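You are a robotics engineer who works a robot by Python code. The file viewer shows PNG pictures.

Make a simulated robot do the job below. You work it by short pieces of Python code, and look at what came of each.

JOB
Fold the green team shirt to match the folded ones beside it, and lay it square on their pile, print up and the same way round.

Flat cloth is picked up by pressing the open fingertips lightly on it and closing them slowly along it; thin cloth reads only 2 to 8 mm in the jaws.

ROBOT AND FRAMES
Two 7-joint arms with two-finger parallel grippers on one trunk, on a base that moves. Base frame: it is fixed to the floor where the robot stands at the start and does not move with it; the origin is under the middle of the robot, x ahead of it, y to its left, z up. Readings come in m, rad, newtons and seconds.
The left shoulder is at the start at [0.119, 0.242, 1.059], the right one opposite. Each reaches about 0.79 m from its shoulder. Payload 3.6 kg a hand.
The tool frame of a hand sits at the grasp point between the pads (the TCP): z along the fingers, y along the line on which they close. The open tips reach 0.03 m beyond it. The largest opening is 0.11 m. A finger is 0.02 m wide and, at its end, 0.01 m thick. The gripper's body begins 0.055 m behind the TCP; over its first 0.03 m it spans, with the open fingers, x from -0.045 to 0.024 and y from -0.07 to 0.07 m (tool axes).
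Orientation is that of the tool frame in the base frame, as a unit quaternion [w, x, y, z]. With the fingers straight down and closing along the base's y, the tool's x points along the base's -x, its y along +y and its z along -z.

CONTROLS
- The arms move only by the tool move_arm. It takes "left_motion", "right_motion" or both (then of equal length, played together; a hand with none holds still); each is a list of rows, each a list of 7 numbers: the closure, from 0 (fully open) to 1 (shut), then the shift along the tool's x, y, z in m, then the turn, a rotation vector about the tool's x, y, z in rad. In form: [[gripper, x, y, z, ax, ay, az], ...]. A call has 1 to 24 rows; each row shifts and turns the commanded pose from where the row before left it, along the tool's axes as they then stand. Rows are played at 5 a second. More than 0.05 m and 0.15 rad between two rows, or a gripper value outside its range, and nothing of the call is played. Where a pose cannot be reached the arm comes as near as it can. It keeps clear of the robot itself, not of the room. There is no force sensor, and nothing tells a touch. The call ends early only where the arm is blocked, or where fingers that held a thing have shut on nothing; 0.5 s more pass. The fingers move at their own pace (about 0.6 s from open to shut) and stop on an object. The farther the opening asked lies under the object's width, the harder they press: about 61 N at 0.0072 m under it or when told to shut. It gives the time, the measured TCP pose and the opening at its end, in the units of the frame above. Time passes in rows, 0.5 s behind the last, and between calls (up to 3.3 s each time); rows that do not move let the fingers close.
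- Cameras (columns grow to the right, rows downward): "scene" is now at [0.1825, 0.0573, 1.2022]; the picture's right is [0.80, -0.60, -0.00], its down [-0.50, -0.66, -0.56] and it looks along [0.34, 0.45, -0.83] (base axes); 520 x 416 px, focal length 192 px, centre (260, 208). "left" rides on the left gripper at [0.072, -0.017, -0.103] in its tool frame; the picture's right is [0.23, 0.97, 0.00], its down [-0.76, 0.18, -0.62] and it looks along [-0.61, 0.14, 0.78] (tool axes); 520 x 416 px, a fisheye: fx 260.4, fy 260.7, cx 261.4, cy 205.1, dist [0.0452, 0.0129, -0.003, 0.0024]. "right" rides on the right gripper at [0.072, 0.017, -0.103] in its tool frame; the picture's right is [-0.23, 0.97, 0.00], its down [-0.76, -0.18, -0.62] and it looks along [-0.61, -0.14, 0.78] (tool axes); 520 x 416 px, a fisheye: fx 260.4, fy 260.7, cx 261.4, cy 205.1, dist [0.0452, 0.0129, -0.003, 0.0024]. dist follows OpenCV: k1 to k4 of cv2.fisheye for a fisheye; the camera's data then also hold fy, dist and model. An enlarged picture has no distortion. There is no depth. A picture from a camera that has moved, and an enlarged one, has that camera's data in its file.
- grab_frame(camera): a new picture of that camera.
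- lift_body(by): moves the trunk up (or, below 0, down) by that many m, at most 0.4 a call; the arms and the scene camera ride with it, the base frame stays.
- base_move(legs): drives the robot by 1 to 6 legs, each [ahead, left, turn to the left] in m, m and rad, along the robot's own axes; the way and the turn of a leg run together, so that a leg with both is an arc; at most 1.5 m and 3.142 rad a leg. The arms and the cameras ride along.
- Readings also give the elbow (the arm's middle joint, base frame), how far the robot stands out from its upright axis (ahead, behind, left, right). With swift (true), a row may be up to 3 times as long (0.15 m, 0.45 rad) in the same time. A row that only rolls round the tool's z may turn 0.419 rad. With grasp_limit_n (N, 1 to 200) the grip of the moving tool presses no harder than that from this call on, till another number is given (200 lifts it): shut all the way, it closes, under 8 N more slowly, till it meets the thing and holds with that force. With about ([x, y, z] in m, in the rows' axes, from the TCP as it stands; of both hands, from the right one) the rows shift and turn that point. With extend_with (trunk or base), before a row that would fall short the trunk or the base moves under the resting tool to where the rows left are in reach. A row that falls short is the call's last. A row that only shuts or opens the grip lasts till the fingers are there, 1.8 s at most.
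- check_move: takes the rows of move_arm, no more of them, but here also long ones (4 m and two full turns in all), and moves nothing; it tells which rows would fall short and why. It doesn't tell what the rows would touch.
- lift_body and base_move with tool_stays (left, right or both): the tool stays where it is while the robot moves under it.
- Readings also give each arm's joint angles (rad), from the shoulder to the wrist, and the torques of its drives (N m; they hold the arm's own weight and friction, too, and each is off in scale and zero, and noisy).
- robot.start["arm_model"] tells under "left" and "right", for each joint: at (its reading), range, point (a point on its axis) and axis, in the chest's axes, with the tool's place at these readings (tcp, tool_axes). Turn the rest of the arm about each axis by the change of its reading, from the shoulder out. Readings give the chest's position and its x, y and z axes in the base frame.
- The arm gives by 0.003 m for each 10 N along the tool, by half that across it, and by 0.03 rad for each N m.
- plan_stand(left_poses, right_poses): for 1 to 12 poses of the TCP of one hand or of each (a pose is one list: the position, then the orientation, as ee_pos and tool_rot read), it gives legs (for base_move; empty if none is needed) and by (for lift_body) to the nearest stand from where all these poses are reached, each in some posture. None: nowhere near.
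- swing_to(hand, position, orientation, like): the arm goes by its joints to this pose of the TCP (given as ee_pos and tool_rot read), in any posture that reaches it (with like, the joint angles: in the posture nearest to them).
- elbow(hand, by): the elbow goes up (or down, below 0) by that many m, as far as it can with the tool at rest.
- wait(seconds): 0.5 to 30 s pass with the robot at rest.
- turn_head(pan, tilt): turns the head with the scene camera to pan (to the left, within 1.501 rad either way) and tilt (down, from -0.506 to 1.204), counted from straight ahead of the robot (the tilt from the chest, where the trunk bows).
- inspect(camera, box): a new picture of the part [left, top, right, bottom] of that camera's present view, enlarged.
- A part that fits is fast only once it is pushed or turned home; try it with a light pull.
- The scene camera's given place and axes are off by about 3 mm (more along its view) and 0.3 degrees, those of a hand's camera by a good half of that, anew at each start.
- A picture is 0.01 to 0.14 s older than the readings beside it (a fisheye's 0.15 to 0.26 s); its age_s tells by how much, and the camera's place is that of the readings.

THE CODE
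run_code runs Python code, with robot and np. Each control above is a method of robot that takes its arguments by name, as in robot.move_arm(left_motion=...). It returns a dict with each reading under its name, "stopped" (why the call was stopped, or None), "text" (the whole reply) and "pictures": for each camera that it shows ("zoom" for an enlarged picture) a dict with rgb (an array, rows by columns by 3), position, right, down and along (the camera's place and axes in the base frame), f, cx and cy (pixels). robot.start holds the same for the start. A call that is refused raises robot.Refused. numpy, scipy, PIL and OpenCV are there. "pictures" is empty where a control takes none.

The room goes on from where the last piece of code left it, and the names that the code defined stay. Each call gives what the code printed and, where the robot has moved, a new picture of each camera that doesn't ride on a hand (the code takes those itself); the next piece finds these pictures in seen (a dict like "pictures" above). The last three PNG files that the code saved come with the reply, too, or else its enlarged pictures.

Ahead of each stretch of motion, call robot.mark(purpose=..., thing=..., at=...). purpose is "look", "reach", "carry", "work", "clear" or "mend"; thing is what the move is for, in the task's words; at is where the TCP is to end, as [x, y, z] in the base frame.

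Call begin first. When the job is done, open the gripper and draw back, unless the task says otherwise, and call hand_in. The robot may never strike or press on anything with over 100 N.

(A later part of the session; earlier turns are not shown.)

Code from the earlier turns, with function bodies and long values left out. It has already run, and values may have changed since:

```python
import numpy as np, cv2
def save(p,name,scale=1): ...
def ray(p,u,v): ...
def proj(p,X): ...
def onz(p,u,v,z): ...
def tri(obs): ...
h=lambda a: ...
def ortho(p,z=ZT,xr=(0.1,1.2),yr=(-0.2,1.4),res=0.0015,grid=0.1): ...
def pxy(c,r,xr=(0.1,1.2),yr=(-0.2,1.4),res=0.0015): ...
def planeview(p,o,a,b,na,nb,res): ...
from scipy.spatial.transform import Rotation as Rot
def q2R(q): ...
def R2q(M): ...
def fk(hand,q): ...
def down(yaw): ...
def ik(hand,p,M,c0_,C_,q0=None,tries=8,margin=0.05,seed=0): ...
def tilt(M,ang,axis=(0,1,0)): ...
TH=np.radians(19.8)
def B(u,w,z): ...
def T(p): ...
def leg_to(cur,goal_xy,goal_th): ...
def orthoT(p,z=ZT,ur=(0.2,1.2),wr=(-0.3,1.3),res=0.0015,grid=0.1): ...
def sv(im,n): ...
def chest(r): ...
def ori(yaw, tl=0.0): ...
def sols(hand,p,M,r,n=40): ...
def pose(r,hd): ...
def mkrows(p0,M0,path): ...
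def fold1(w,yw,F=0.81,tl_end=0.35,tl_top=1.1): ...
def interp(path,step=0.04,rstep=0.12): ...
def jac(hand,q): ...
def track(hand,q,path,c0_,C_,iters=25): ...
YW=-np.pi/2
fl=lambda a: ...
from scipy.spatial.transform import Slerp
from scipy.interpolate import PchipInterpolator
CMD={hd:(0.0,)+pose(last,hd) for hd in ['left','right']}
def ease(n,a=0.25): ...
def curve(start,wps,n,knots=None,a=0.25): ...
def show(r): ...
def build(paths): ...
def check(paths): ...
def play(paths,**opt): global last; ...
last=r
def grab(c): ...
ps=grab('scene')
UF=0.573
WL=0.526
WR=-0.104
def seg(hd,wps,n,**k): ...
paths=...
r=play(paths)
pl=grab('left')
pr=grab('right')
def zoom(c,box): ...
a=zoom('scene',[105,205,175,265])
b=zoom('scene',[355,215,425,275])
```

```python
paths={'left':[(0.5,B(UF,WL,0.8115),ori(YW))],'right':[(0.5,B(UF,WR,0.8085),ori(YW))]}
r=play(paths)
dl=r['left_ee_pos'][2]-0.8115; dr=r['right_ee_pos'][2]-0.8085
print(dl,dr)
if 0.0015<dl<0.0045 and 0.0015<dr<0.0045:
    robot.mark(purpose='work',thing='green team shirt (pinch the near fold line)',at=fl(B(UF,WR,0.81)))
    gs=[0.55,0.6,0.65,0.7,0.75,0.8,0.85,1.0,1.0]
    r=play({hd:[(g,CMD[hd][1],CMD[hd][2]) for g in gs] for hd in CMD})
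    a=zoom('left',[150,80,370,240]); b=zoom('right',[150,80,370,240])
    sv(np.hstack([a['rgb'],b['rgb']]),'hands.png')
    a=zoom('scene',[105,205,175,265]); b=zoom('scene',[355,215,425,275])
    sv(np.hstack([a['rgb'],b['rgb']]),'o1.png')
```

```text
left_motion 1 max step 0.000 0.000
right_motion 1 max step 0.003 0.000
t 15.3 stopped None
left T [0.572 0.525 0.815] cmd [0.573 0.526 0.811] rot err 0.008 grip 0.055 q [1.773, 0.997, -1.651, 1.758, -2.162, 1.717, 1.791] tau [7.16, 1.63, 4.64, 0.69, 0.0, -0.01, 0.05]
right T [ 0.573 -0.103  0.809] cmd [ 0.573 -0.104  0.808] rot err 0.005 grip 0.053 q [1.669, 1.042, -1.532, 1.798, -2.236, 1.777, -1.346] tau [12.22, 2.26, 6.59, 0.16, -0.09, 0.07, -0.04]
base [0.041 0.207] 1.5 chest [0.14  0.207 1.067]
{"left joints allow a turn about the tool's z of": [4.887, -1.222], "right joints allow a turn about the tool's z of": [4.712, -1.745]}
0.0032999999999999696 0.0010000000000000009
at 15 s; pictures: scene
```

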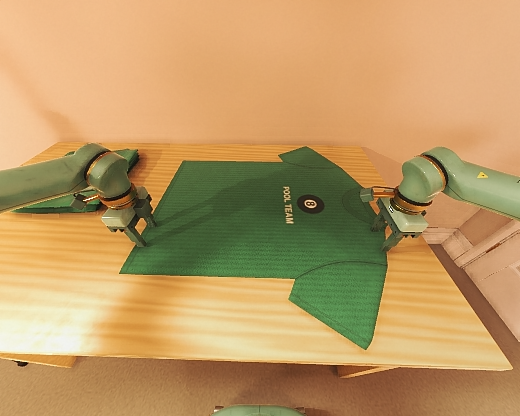

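```python
r=play({'right':[(0.5,B(UF,WR,0.8055),ori(YW))]})
dr=r['right_ee_pos'][2]-0.8055
print(dr)
def pics():
    a=zoom('left',[150,80,370,240]); b=zoom('right',[150,80,370,240])
    sv(np.hstack([a['rgb'],b['rgb']]),'hands.png')
    ims=[]
    ps=grab('scene')
    for hd in ['left','right']:
        u,v=proj(ps,CMD[hd][1]+CMD[hd][2][:,2]*0.02); u=int(np.clip(u,45,475)); v=int(np.clip(v,36,380))
        ims.append(zoom('scene',[u-45,v-36,u+45,v+36])['rgb'])
    sv(np.hstack(ims),'o1.png')
if 0.002<dr<0.005:
    robot.mark(purpose='work',thing='green team shirt (pinch the near fold line)',at=fl(B(UF,WR,0.81)))
    gs=[0.56,0.61,0.66,0.71,0.76,0.81,0.86,1.0,1.0]
    r=play({hd:[(g,CMD[hd][1],CMD[hd][2]) for g in gs] for hd in CMD})
pics()
```

```text
right_motion 1 max step 0.003 0.000
t 16.1 stopped None
left T [0.572 0.526 0.815] cmd [0.573 0.526 0.811] rot err 0.008 grip 0.055 q [1.773, 0.997, -1.651, 1.758, -2.162, 1.717, 1.791] tau [7.18, 1.66, 4.68, 0.65, -0.01, 0.09, 0.05]
right T [ 0.573 -0.103  0.808] cmd [ 0.573 -0.104  0.805] rot err 0.003 grip 0.053 q [1.667, 1.04, -1.536, 1.801, -2.243, 1.777, -1.34] tau [11.53, 1.97, 5.12, 0.22, -0.15, 0.1, -0.01]
base [0.041 0.207] 1.5 chest [0.14  0.207 1.067]
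{"right joints allow a turn about the tool's z of": [4.712, -1.745]}
0.0028000000000000247
left_motion 9 max step 0.000 0.000
right_motion 9 max step 0.000 0.000
t 24.3 stopped None
left T [0.572 0.525 0.815] cmd [0.573 0.526 0.811] rot err 0.007 grip 0.0047 q [1.775, 0.995, -1.651, 1.756, -2.162, 1.723, 1.787] tau [7.24, 0.85, 4.95, 0.88, 0.11, -0.07, 0.06]
right T [ 0.573 -0.103  0.808] cmd [ 0.573 -0.104  0.805] rot err 0.004 grip 0.0035 q [1.667, 1.042, -1.534, 1.801, -2.241, 1.775, -1.339] tau [10.83, 2.62, 5.73, 0.28, 0.0, 0.25, -0.03]
base [0.041 0.207] 1.5 chest [0.14  0.207 1.067]
{"left joints allow a turn about the tool's z of": [4.887, -1.222], "right joints allow a turn about the tool's z of": [4.712, -1.745]}
at 24 s; pictures: scene, hands.png, o1.png
```

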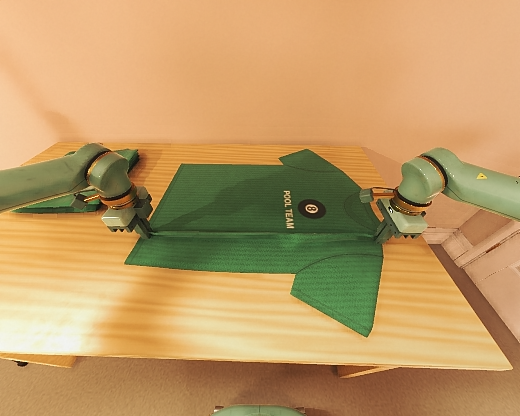

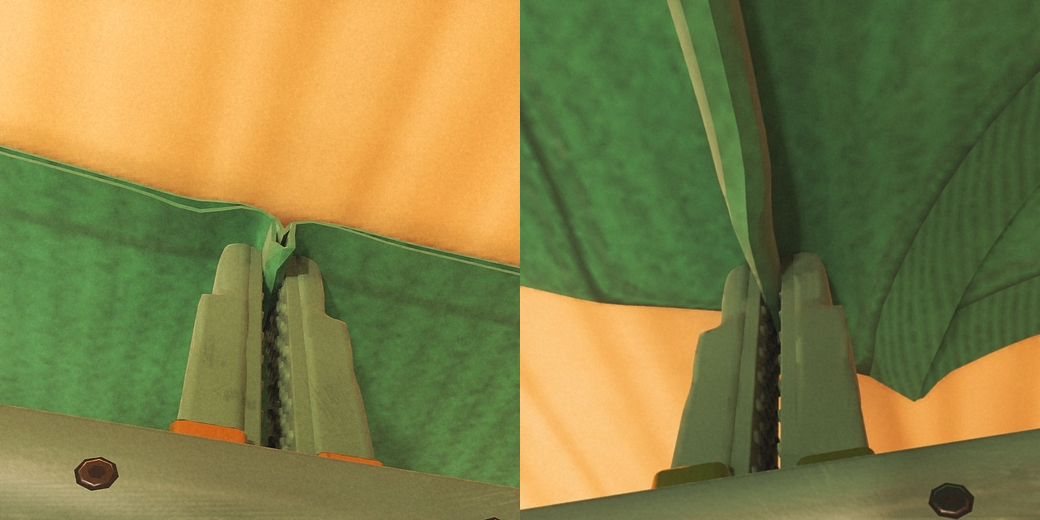

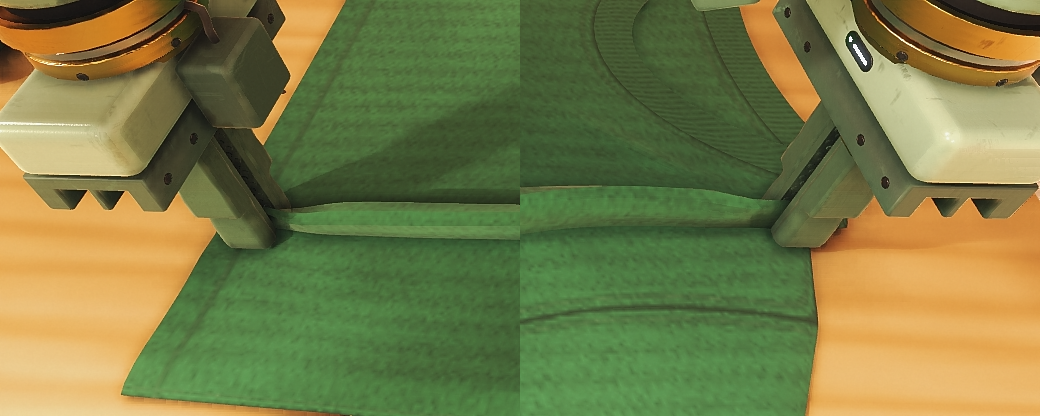

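```python
ps=grab('scene'); sv(orthoT(ps,wr=(-0.3,0.7),res=0.001,grid=0.05),'o2.png')
ZC={'left':0.815,'right':0.808}   # told TCP height with the tips on the cloth
def tip(u,w,h,tl,hd,yaw=YW,g=1.0):
    M=ori(yaw,tl); return (g,B(u,w,ZC[hd]-0.03+h)-0.03*M[:,2],M)
def tips_of(c): return T(c[1]+0.03*c[2][:,2])
WS={'left':0.526,'right':-0.104}
def chk(wps):
    kw={}
    for hd in WS:
        kw[hd+'_motion']=mkrows(CMD[hd][1],CMD[hd][2],[tip(u,WS[hd],h,tl,hd) for u,h,tl in wps])
    return robot.check_move(**kw)['text']
for ut,ht,tl in [(0.38,0.52,1.3),(0.36,0.52,1.35),(0.34,0.52,1.35),(0.34,0.50,1.35),(0.36,0.52,1.45)]:
    print(ut,ht,tl,chk([(0.573,0.1,0.1),(0.5,0.35,0.7),(ut,ht,tl),(0.5,0.36,0.8),(0.7,0.15,0.4),(0.83,0.01,0.4)]))
for F,tl in [(0.80,0.2),(0.82,0.3),(0.84,0.4),(0.86,0.5),(0.87,0.6)]:
    print(F,tl,chk([(0.573,0.1,0.1),(F,0.01,tl)]))
```

```text
0.38 0.52 1.3 every row is in reach
0.36 0.52 1.35 every row is in reach
0.34 0.52 1.35 every row is in reach
0.34 0.5 1.35 every row is in reach
0.36 0.52 1.45 every row is in reach
0.8 0.2 left hand would fall short: row 2 (row 2: the arm is stretched; short by 0.005 m and 0.0 rad; the last pose is in reach with the trunk moved by -0.15 m; with extend_with the robot looks for a place from which the rows are in reach)
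0.82 0.3 every row is in reach
0.84 0.4 every row is in reach
0.86 0.5 left hand would fall short: row 2 (row 2: the arm is stretched; short by 0.005 m and 0.0 rad; the last pose is in reach with the trunk moved by -0.1 m; with extend_with the robot looks for a place from which the rows are in reach)
0.87 0.6 every row is in reach
at 24 s; pictures: scene, o2.png
```

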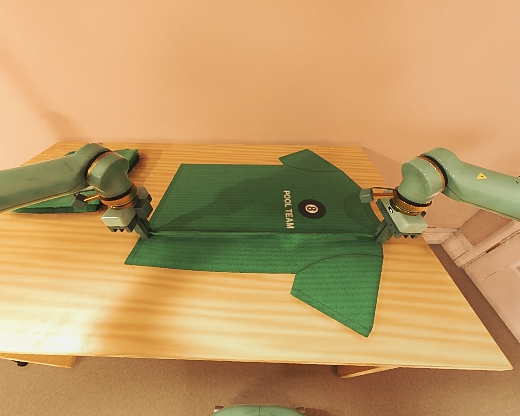

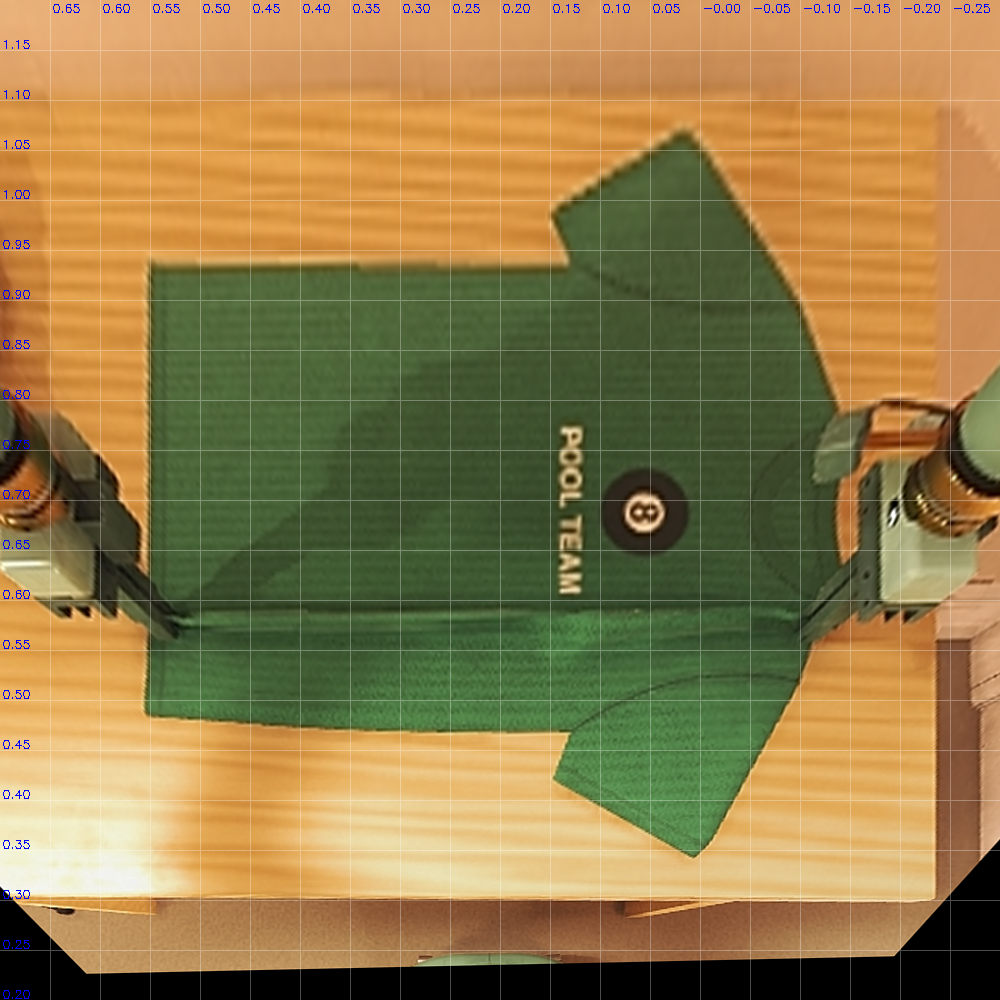

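```python
def both(wps,n,g=1.0,**k):
    return {hd:seg(hd,[tip(u,WS[hd],h,tl,hd,g=g) for u,h,tl in wps],n,**k) for hd in WS}
print(chk([(0.573,0.08,0.1),(0.54,0.3,0.6),(0.47,0.53,1.1),(0.72,0.25,0.7),(0.6,0.13,0.65),(0.47,0.015,0.6)]))
paths=both([(0.573,0.08,0.1),(0.54,0.3,0.6),(0.47,0.53,1.1)],22,a=0.3)
r=check(paths)
if 'every row' in r['text']:
    robot.mark(purpose='work',thing='green team shirt (lift by the fold line, first side fold)',at=fl(paths['right'][-1][1]))
    play(paths)
    pl=grab('left'); pr=grab('right'); sv(np.hstack([pl['rgb'],pr['rgb']]),'hands.png')
    save(grab('scene'),'scene.png',2)
```

```text
left hand would fall short: row 6 (row 6: joint 4 at its end (1 is at the shoulder); short by 0.052 m and 0.017 rad; the last pose is in reach with the trunk moved by 0.05 m; with extend_with the robot looks for a place from which the rows are in reach)
right hand would fall short: row 6 (row 6: joint 4 at its end (1 is at the shoulder); short by 0.069 m and 0.017 rad; the last pose is in reach with the trunk moved by 0.05 m; with extend_with the robot looks for a place from which the rows are in reach)
left_motion 22 max step 0.032 0.073
right_motion 22 max step 0.032 0.073
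check: every row is in reach
left_motion 22 max step 0.032 0.073
right_motion 22 max step 0.032 0.073
t 29.2 stopped None
left T [0.441 0.526 1.328] cmd [0.443 0.526 1.329] rot err 0.007 grip 0.0031 q [2.794, 1.101, -1.19, 1.97, -2.356, 2.267, 1.604] tau [4.1, -8.43, 3.1, -4.39, -0.52, -0.95, 0.03]
right T [ 0.442 -0.103  1.322] cmd [ 0.443 -0.104  1.322] rot err 0.005 grip 0.0035 q [2.77, 1.108, -1.134, 2.011, -2.44, 2.381, -1.571] tau [4.94, -4.74, 2.37, -4.02, -0.93, -0.85, 0.01]
base [0.041 0.207] 1.5 chest [0.141 0.208 1.065]
{"left joints allow a turn about the tool's z of": [4.538, -1.745], "right joints allow a turn about the tool's z of": [4.887, -1.396]}
at 29 s; pictures: scene, hands.png, scene.png
```

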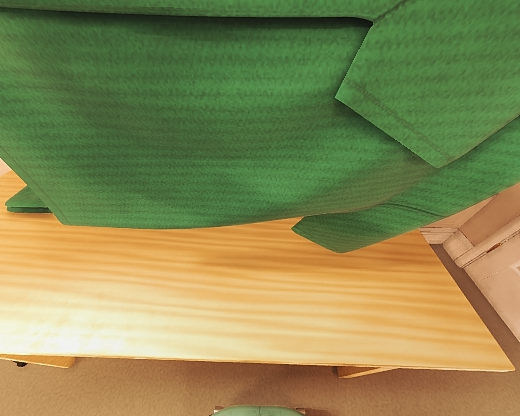

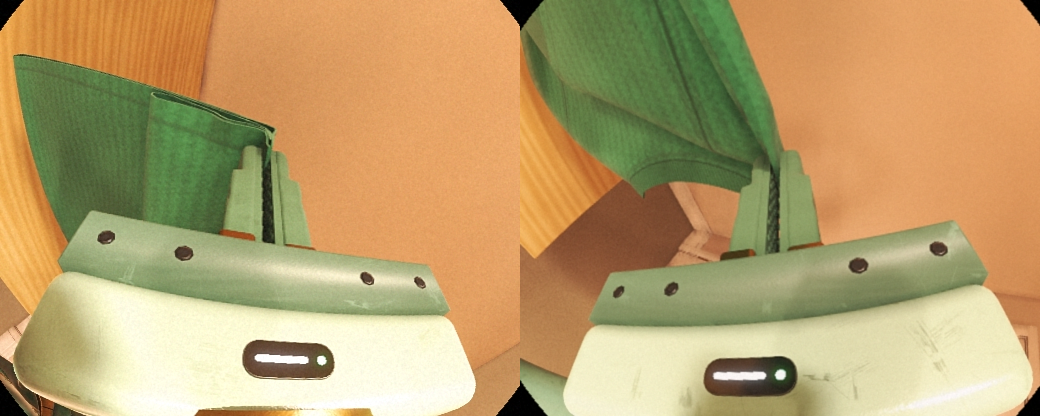

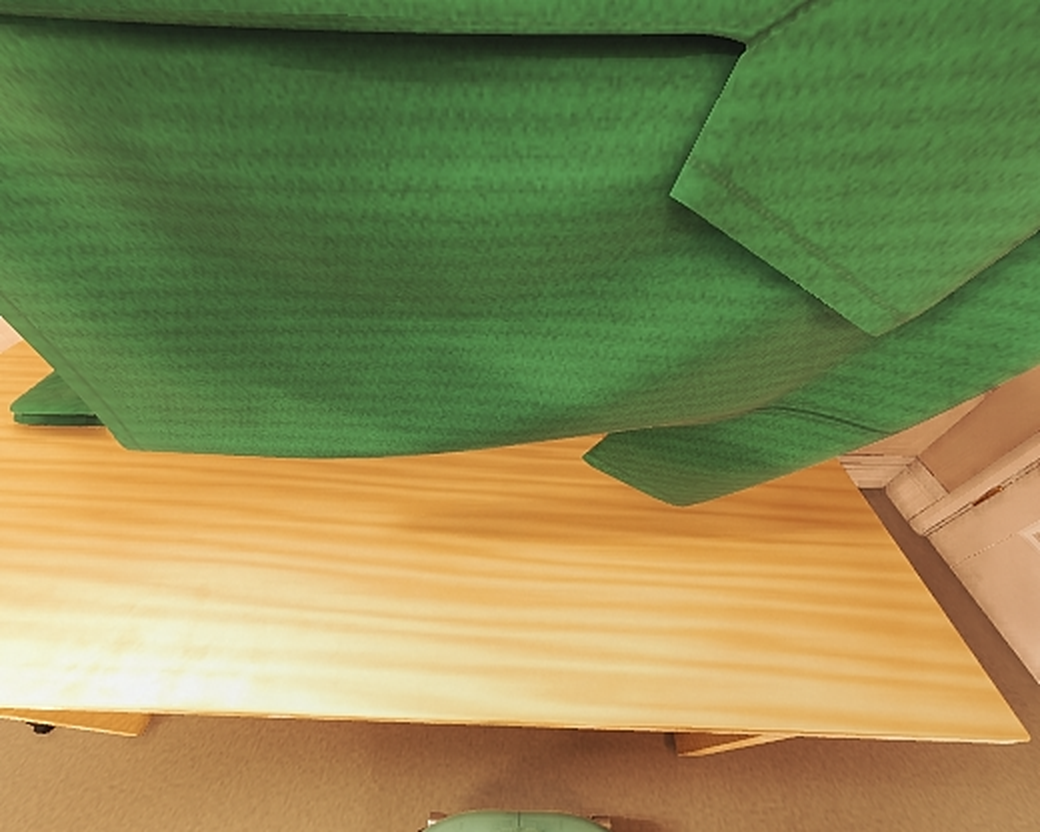

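```python
ps=grab('scene')
X,res=tri([(ps,65,224.5),(pl,14.5,54)]); print('hem corner',T(X),res)
def onu(p,u,v,uu):
    d=T(ray(p,u,v)); o=T(p['position']); return o+d*(uu-o[0])/d[0]
for uu in [0.45,0.47,0.49,0.51]: print(uu,onu(ps,340,253,uu),onu(ps,292,229,uu))
print(T(ps['position']))
for ue,tl in [(0.47,0.2),(0.47,0.3),(0.49,0.3),(0.49,0.4),(0.51,0.4),(0.51,0.5),(0.53,0.5),(0.53,0.6),(0.55,0.7)]:
    print(ue,tl,chk([(ue+0.25,0.25,0.7),(ue+0.12,0.13,0.55),(ue,0.015,tl)])[:260])
```

```text
hem corner [0.458 0.544 0.964] [0.002 0.002]
0.45 [0.45  0.067 0.906] [0.45  0.163 0.974]
0.47 [0.47  0.052 0.873] [0.47  0.158 0.949]
0.49 [0.49  0.037 0.84 ] [0.49  0.153 0.923]
0.51 [0.51  0.022 0.807] [0.51  0.149 0.898]
[0.261 0.21  1.216]
0.47 0.2 every row is in reach
0.47 0.3 every row is in reach
0.49 0.3 every row is in reach
0.49 0.4 every row is in reach
0.51 0.4 every row is in reach
0.51 0.5 every row is in reach
0.53 0.5 every row is in reach
0.53 0.6 every row is in reach
0.55 0.7 right hand would fall short: row 3 (row 3: joint 5 at its end (1 is at the shoulder); short by 0.016 m and 0.017 rad; another posture of the arm reaches the last pose; with extend_with the robot looks for a place from which the rows are in reach)
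at 30 s; pictures: scene
```

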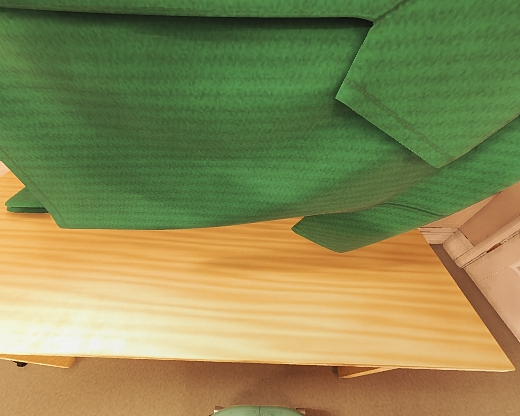

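```python
paths=both([(0.475,0.50,1.08),(0.54,0.472,1.0),(0.65,0.365,0.85),(0.765,0.25,0.7)],22,a=0.25)
r=check(paths)
if 'every row' in r['text']:
    robot.mark(purpose='work',thing='green team shirt (lay the second side down for its fold)',at=fl(paths['right'][-1][1]))
    play(paths)
    pl=grab('left'); pr=grab('right'); sv(np.hstack([pl['rgb'],pr['rgb']]),'hands.png')
    ps=grab('scene'); save(zoom('scene',[100,80,420,336]),'scene.png',2)
    sv(orthoT(ps,ur=(0.3,0.95),wr=(-0.3,0.7),res=0.001,grid=0.05),'o2.png')
```

```text
left_motion 22 max step 0.028 0.027
right_motion 22 max step 0.028 0.027
check: every row is in reach
left_motion 22 max step 0.028 0.027
right_motion 22 max step 0.028 0.027
t 35.7 stopped None
left T [0.745 0.526 1.058] cmd [0.746 0.526 1.058] rot err 0.002 grip 0.0031 q [1.991, 0.799, -1.316, 1.417, -2.4, 1.613, 1.681] tau [11.29, 0.22, 7.25, 0.53, -0.26, -0.5, 0.04]
right T [ 0.746 -0.104  1.053] cmd [ 0.746 -0.104  1.051] rot err 0.006 grip 0.0035 q [1.963, 0.855, -1.288, 1.48, -2.436, 1.639, -1.44] tau [15.5, 1.26, 6.55, -0.56, -0.5, -0.39, -0.06]
base [0.041 0.207] 1.5 chest [0.142 0.208 1.065]
{"left joints allow a turn about the tool's z of": [4.887, -1.571], "right joints allow a turn about the tool's z of": [4.712, -1.745]}
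at 36 s; pictures: scene, hands.png, scene.png, o2.png
```

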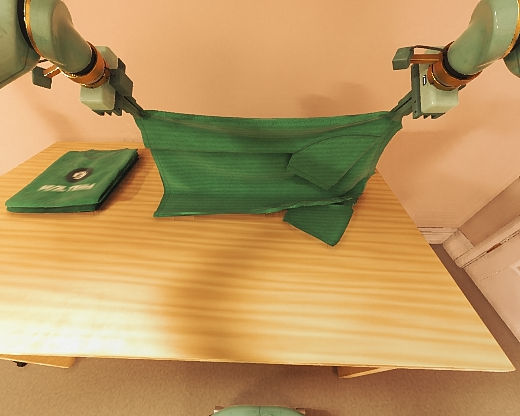

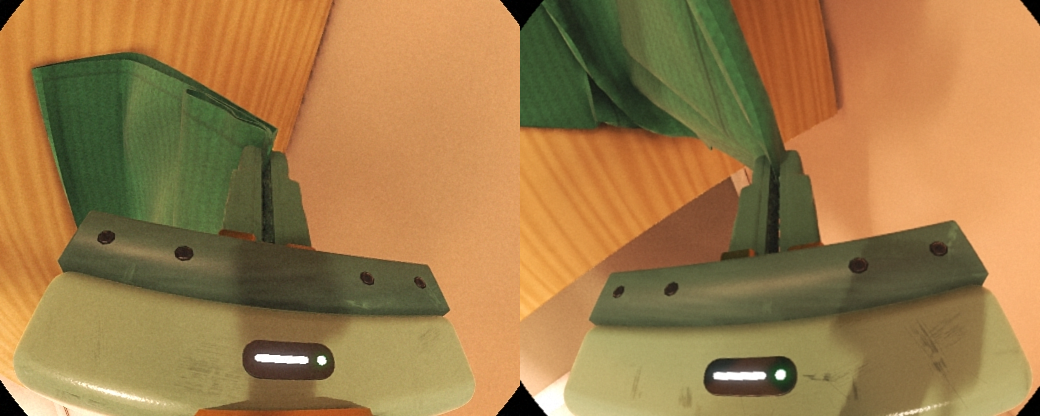

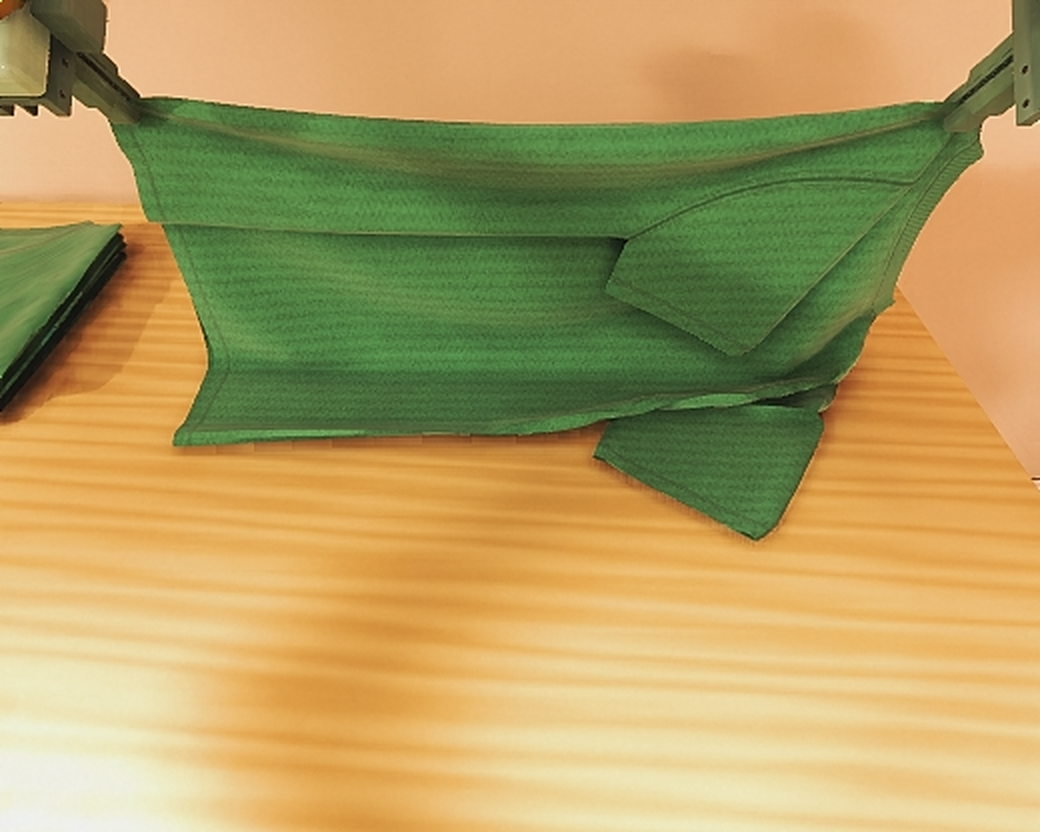

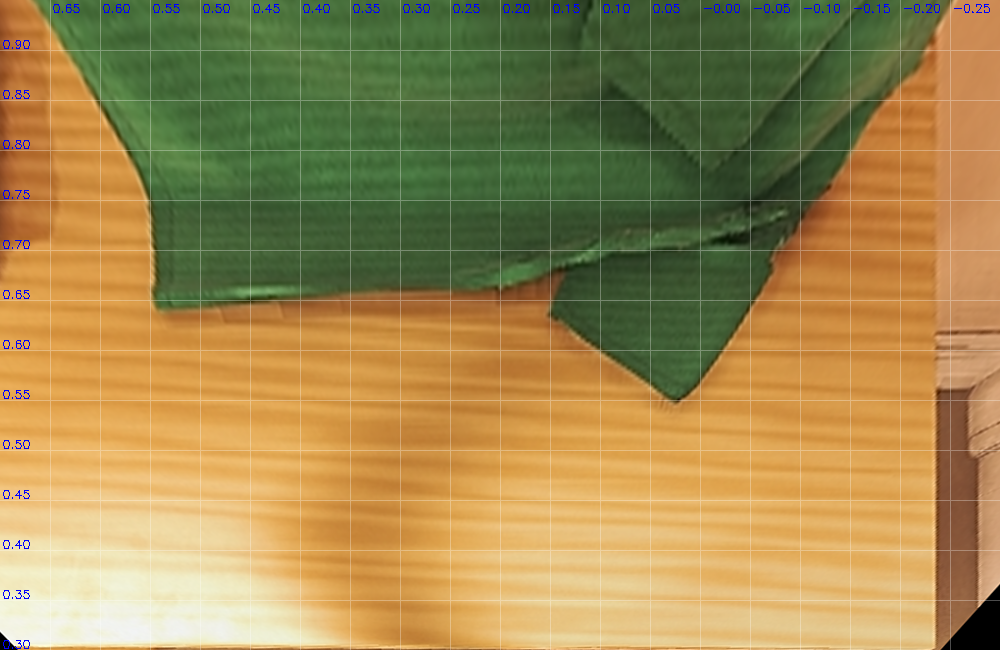

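```python
save(zoom('scene',[265,165,385,261]),'z1.png',2)
save(zoom('right',[0,0,200,160]),'z2.png',1.5)
save(zoom('left',[20,30,180,190]),'z3.png',1.5)
```

```text
at 36 s; pictures: z1.png, z2.png, z3.png
```

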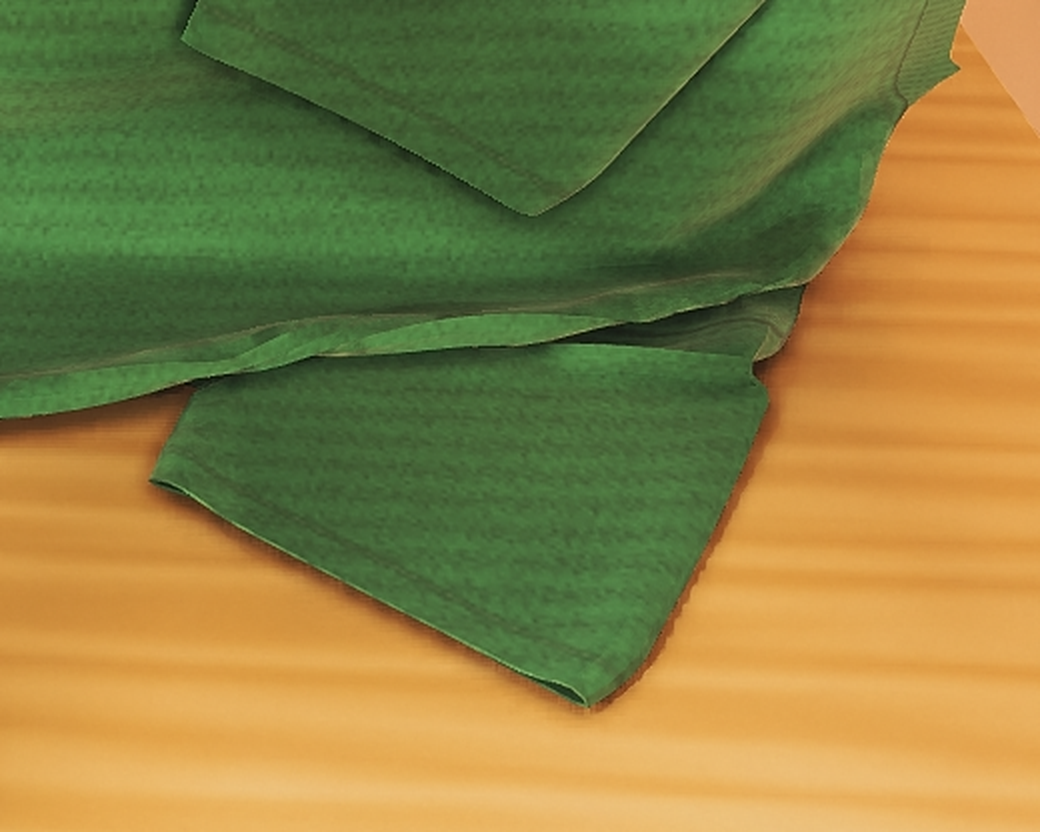

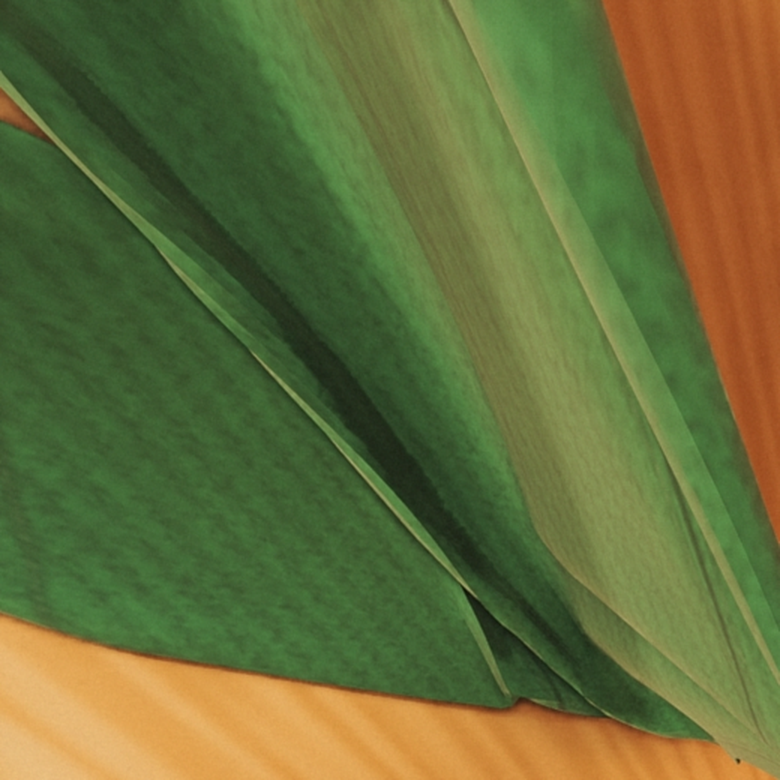

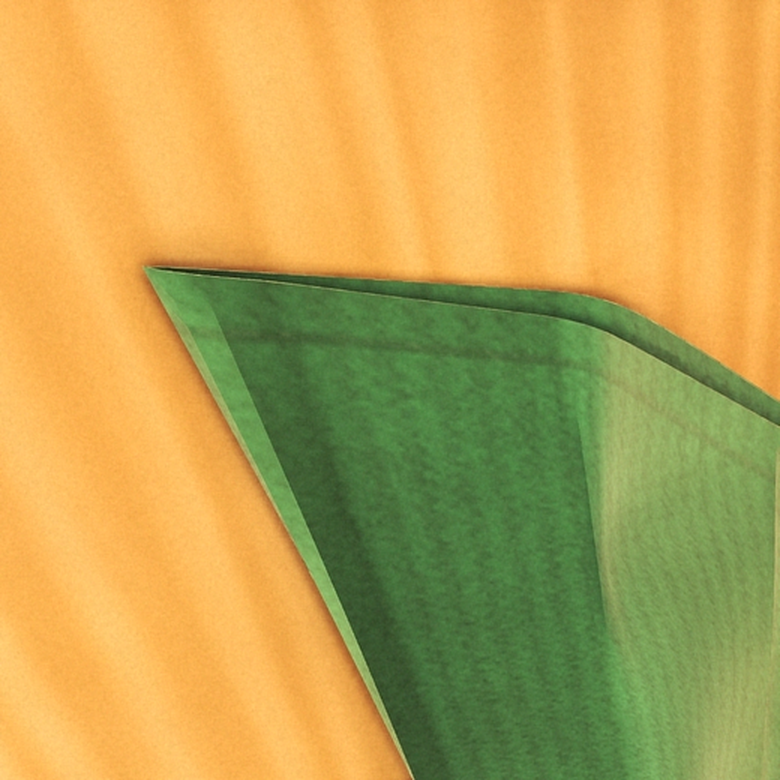

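```python
p1=both([(0.73,0.32,0.8),(0.695,0.39,0.88)],8,a=0.4)
p2={hd:curve(p1[hd][-1],[tip(u,WS[hd],h,tl,hd) for u,h,tl in [(0.755,0.335,0.8),(0.835,0.25,0.7)]],12,a=0.3) for hd in WS}
paths={hd:p1[hd]+p2[hd] for hd in WS}
r=check(paths)
if 'every row' in r['text']:
    robot.mark(purpose='mend',thing='green team shirt (draw the pleat out of the sleeve)',at=fl(paths['right'][-1][1]))
    play(paths)
    pl=grab('left'); pr=grab('right'); sv(np.hstack([pl['rgb'],pr['rgb']]),'hands.png')
    ps=grab('scene'); save(zoom('scene',[130,80,400,296]),'scene.png',2)
    sv(orthoT(ps,ur=(0.4,1.0),wr=(-0.3,0.7),res=0.001,grid=0.05),'o2.png')
```

```text
left_motion 20 max step 0.029 0.037
right_motion 20 max step 0.029 0.037
check: every row is in reach
left_motion 20 max step 0.029 0.037
right_motion 20 max step 0.029 0.037
t 41.3 stopped None
left T [0.815 0.526 1.058] cmd [0.816 0.526 1.058] rot err 0.003 grip 0.0031 q [2.0, 0.559, -1.309, 0.949, -2.353, 1.499, 1.501] tau [13.26, 0.71, 5.66, 1.57, -0.22, -0.55, 0.08]
right T [ 0.815 -0.104  1.052] cmd [ 0.816 -0.104  1.051] rot err 0.004 grip 0.0035 q [1.977, 0.635, -1.293, 1.045, -2.386, 1.522, -1.595] tau [17.62, 0.69, 5.79, 0.7, -0.47, -0.37, -0.03]
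base [0.041 0.207] 1.5 chest [0.142 0.208 1.065]
{"left joints allow a turn about the tool's z of": [4.538, -1.745], "right joints allow a turn about the tool's z of": [4.712, -1.396]}
at 42 s; pictures: scene, hands.png, scene.png, o2.png
```

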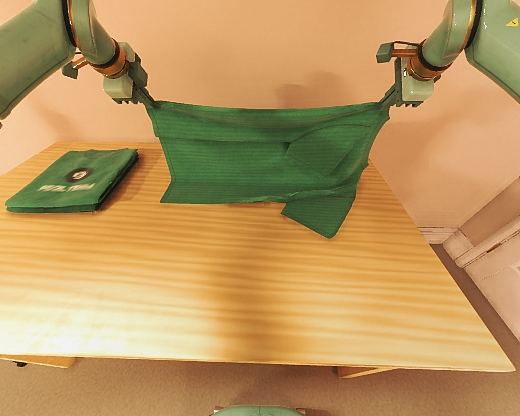

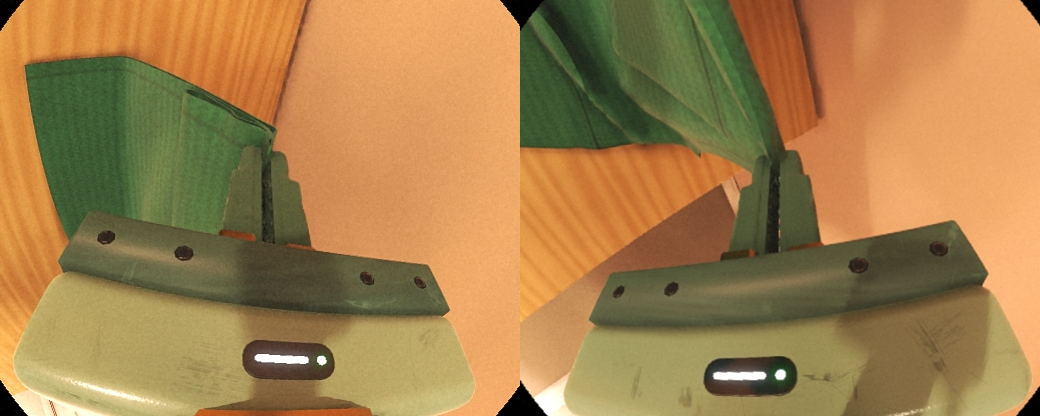

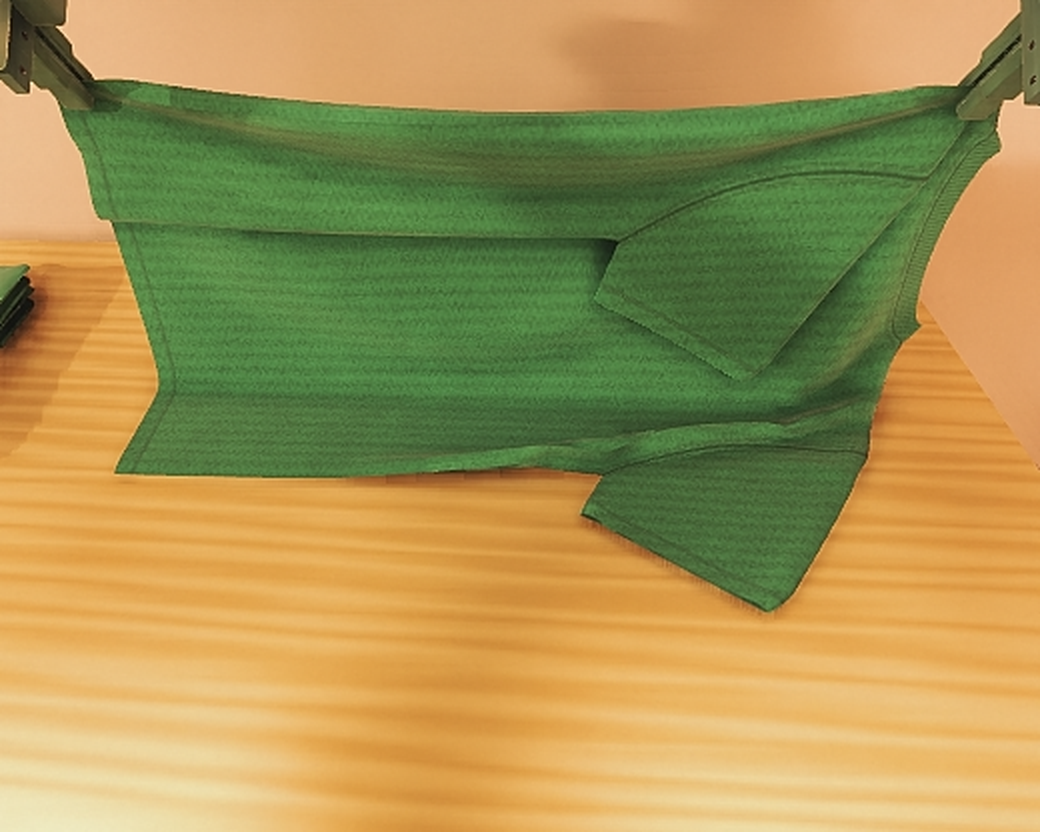

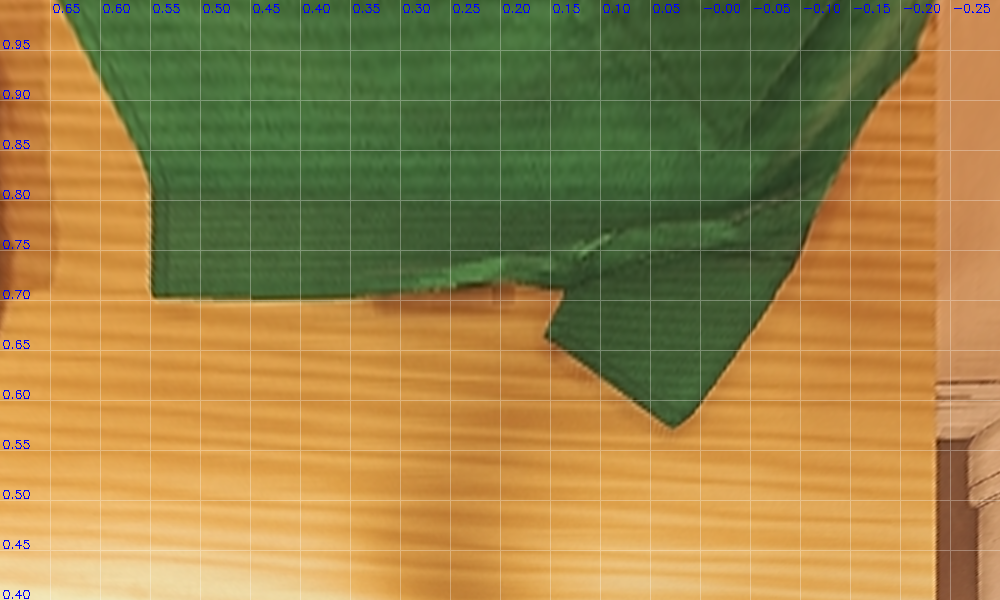

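```python
WS={'left':0.528,'right':-0.106}
paths=both([(0.79,0.235,0.68),(0.695,0.14,0.62),(0.64,0.088,0.58),(0.566,0.018,0.55)],22,a=0.3)
r=check(paths)
if 'every row' in r['text']:
    robot.mark(purpose='work',thing='green team shirt (second side fold)',at=fl(paths['right'][-1][1]))
    play(paths)
    pl=grab('left'); pr=grab('right'); sv(np.hstack([pl['rgb'],pr['rgb']]),'hands.png')
    ps=grab('scene'); zz=zoom('scene',[120,110,400,334]); save(zz,'scene.png',2)
    sv(orthoT(zz,z=0.785,ur=(0.45,0.95),wr=(-0.3,0.7),res=0.001,grid=0.05),'o2.png')
```

```text
left_motion 22 max step 0.022 0.011
right_motion 22 max step 0.022 0.011
check: every row is in reach
left_motion 22 max step 0.022 0.011
right_motion 22 max step 0.022 0.011
t 47.0 stopped None
left T [0.55  0.528 0.829] cmd [0.55  0.528 0.829] rot err 0.005 grip 0.0031 q [1.491, 1.29, -1.419, 2.251, -2.648, 1.388, 2.239] tau [6.28, 4.75, 6.66, 1.67, -0.29, -0.21, 0.07]
right T [ 0.551 -0.106  0.822] cmd [ 0.55  -0.106  0.822] rot err 0.005 grip 0.0035 q [1.405, 1.325, -1.36, 2.283, -2.684, 1.401, -0.869] tau [7.89, 5.02, 5.67, 0.4, -0.6, -0.17, -0.01]
base [0.041 0.207] 1.5 chest [0.142 0.207 1.064]
{"left joints allow a turn about the tool's z of": [5.585, -0.873], "right joints allow a turn about the tool's z of": [4.189, -2.269]}
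at 47 s; pictures: scene, hands.png, scene.png, o2.png
```

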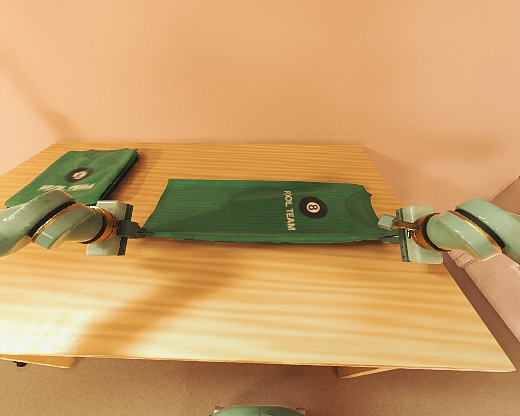

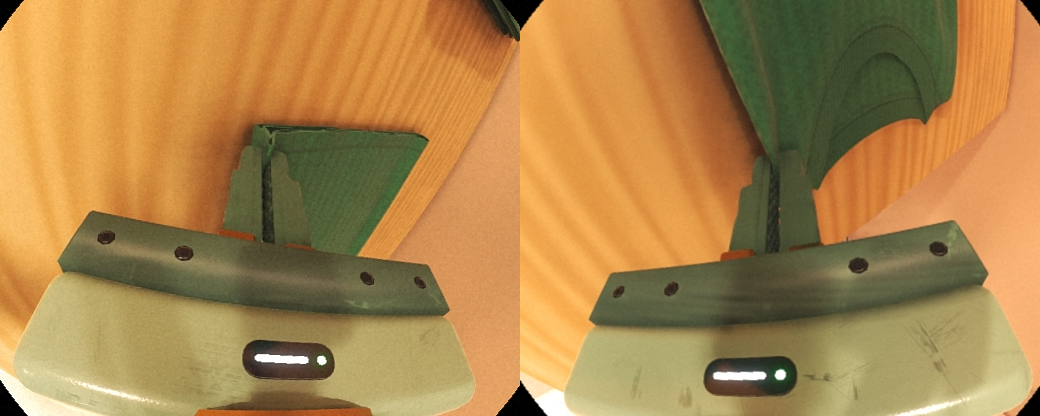

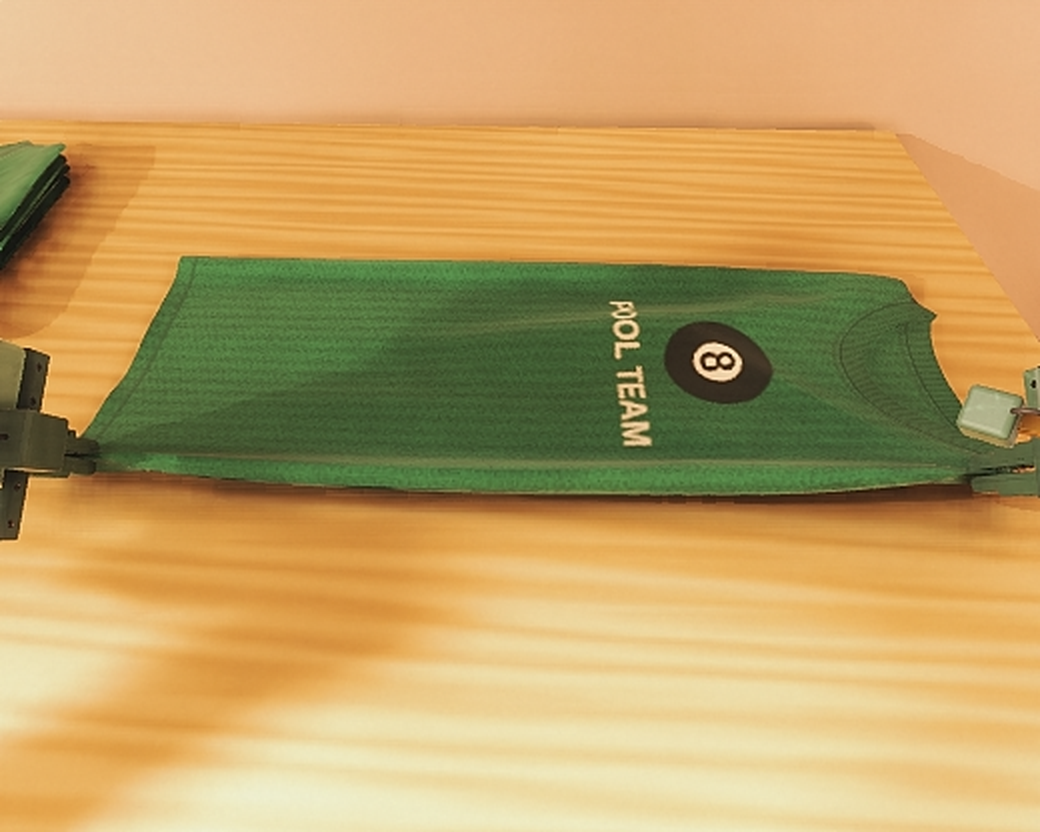

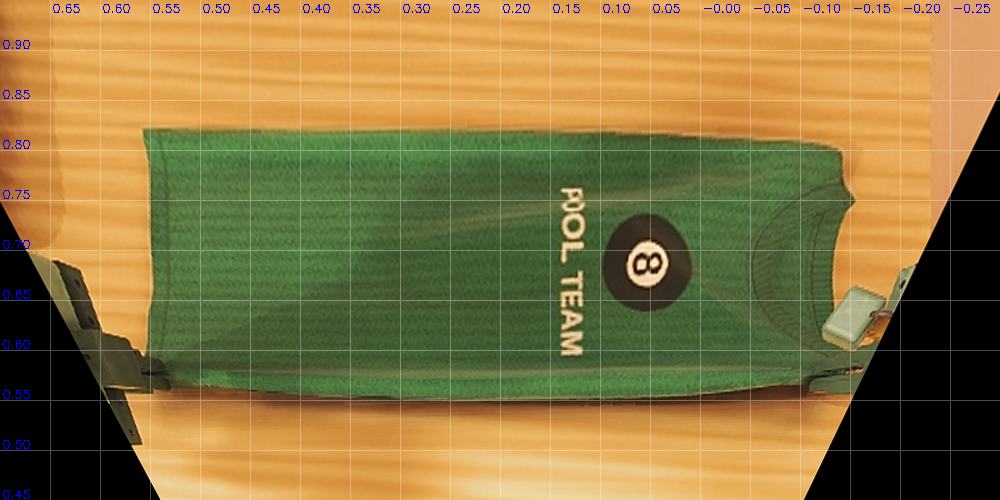

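```python
save(zoom('left',[225,85,445,205]),'z1.png',2)
save(zoom('right',[170,0,450,220]),'z2.png',1.5)
save(zoom('scene',[125,170,225,250]),'z3.png',1.5)
```

```text
at 47 s; pictures: z1.png, z2.png, z3.png
```

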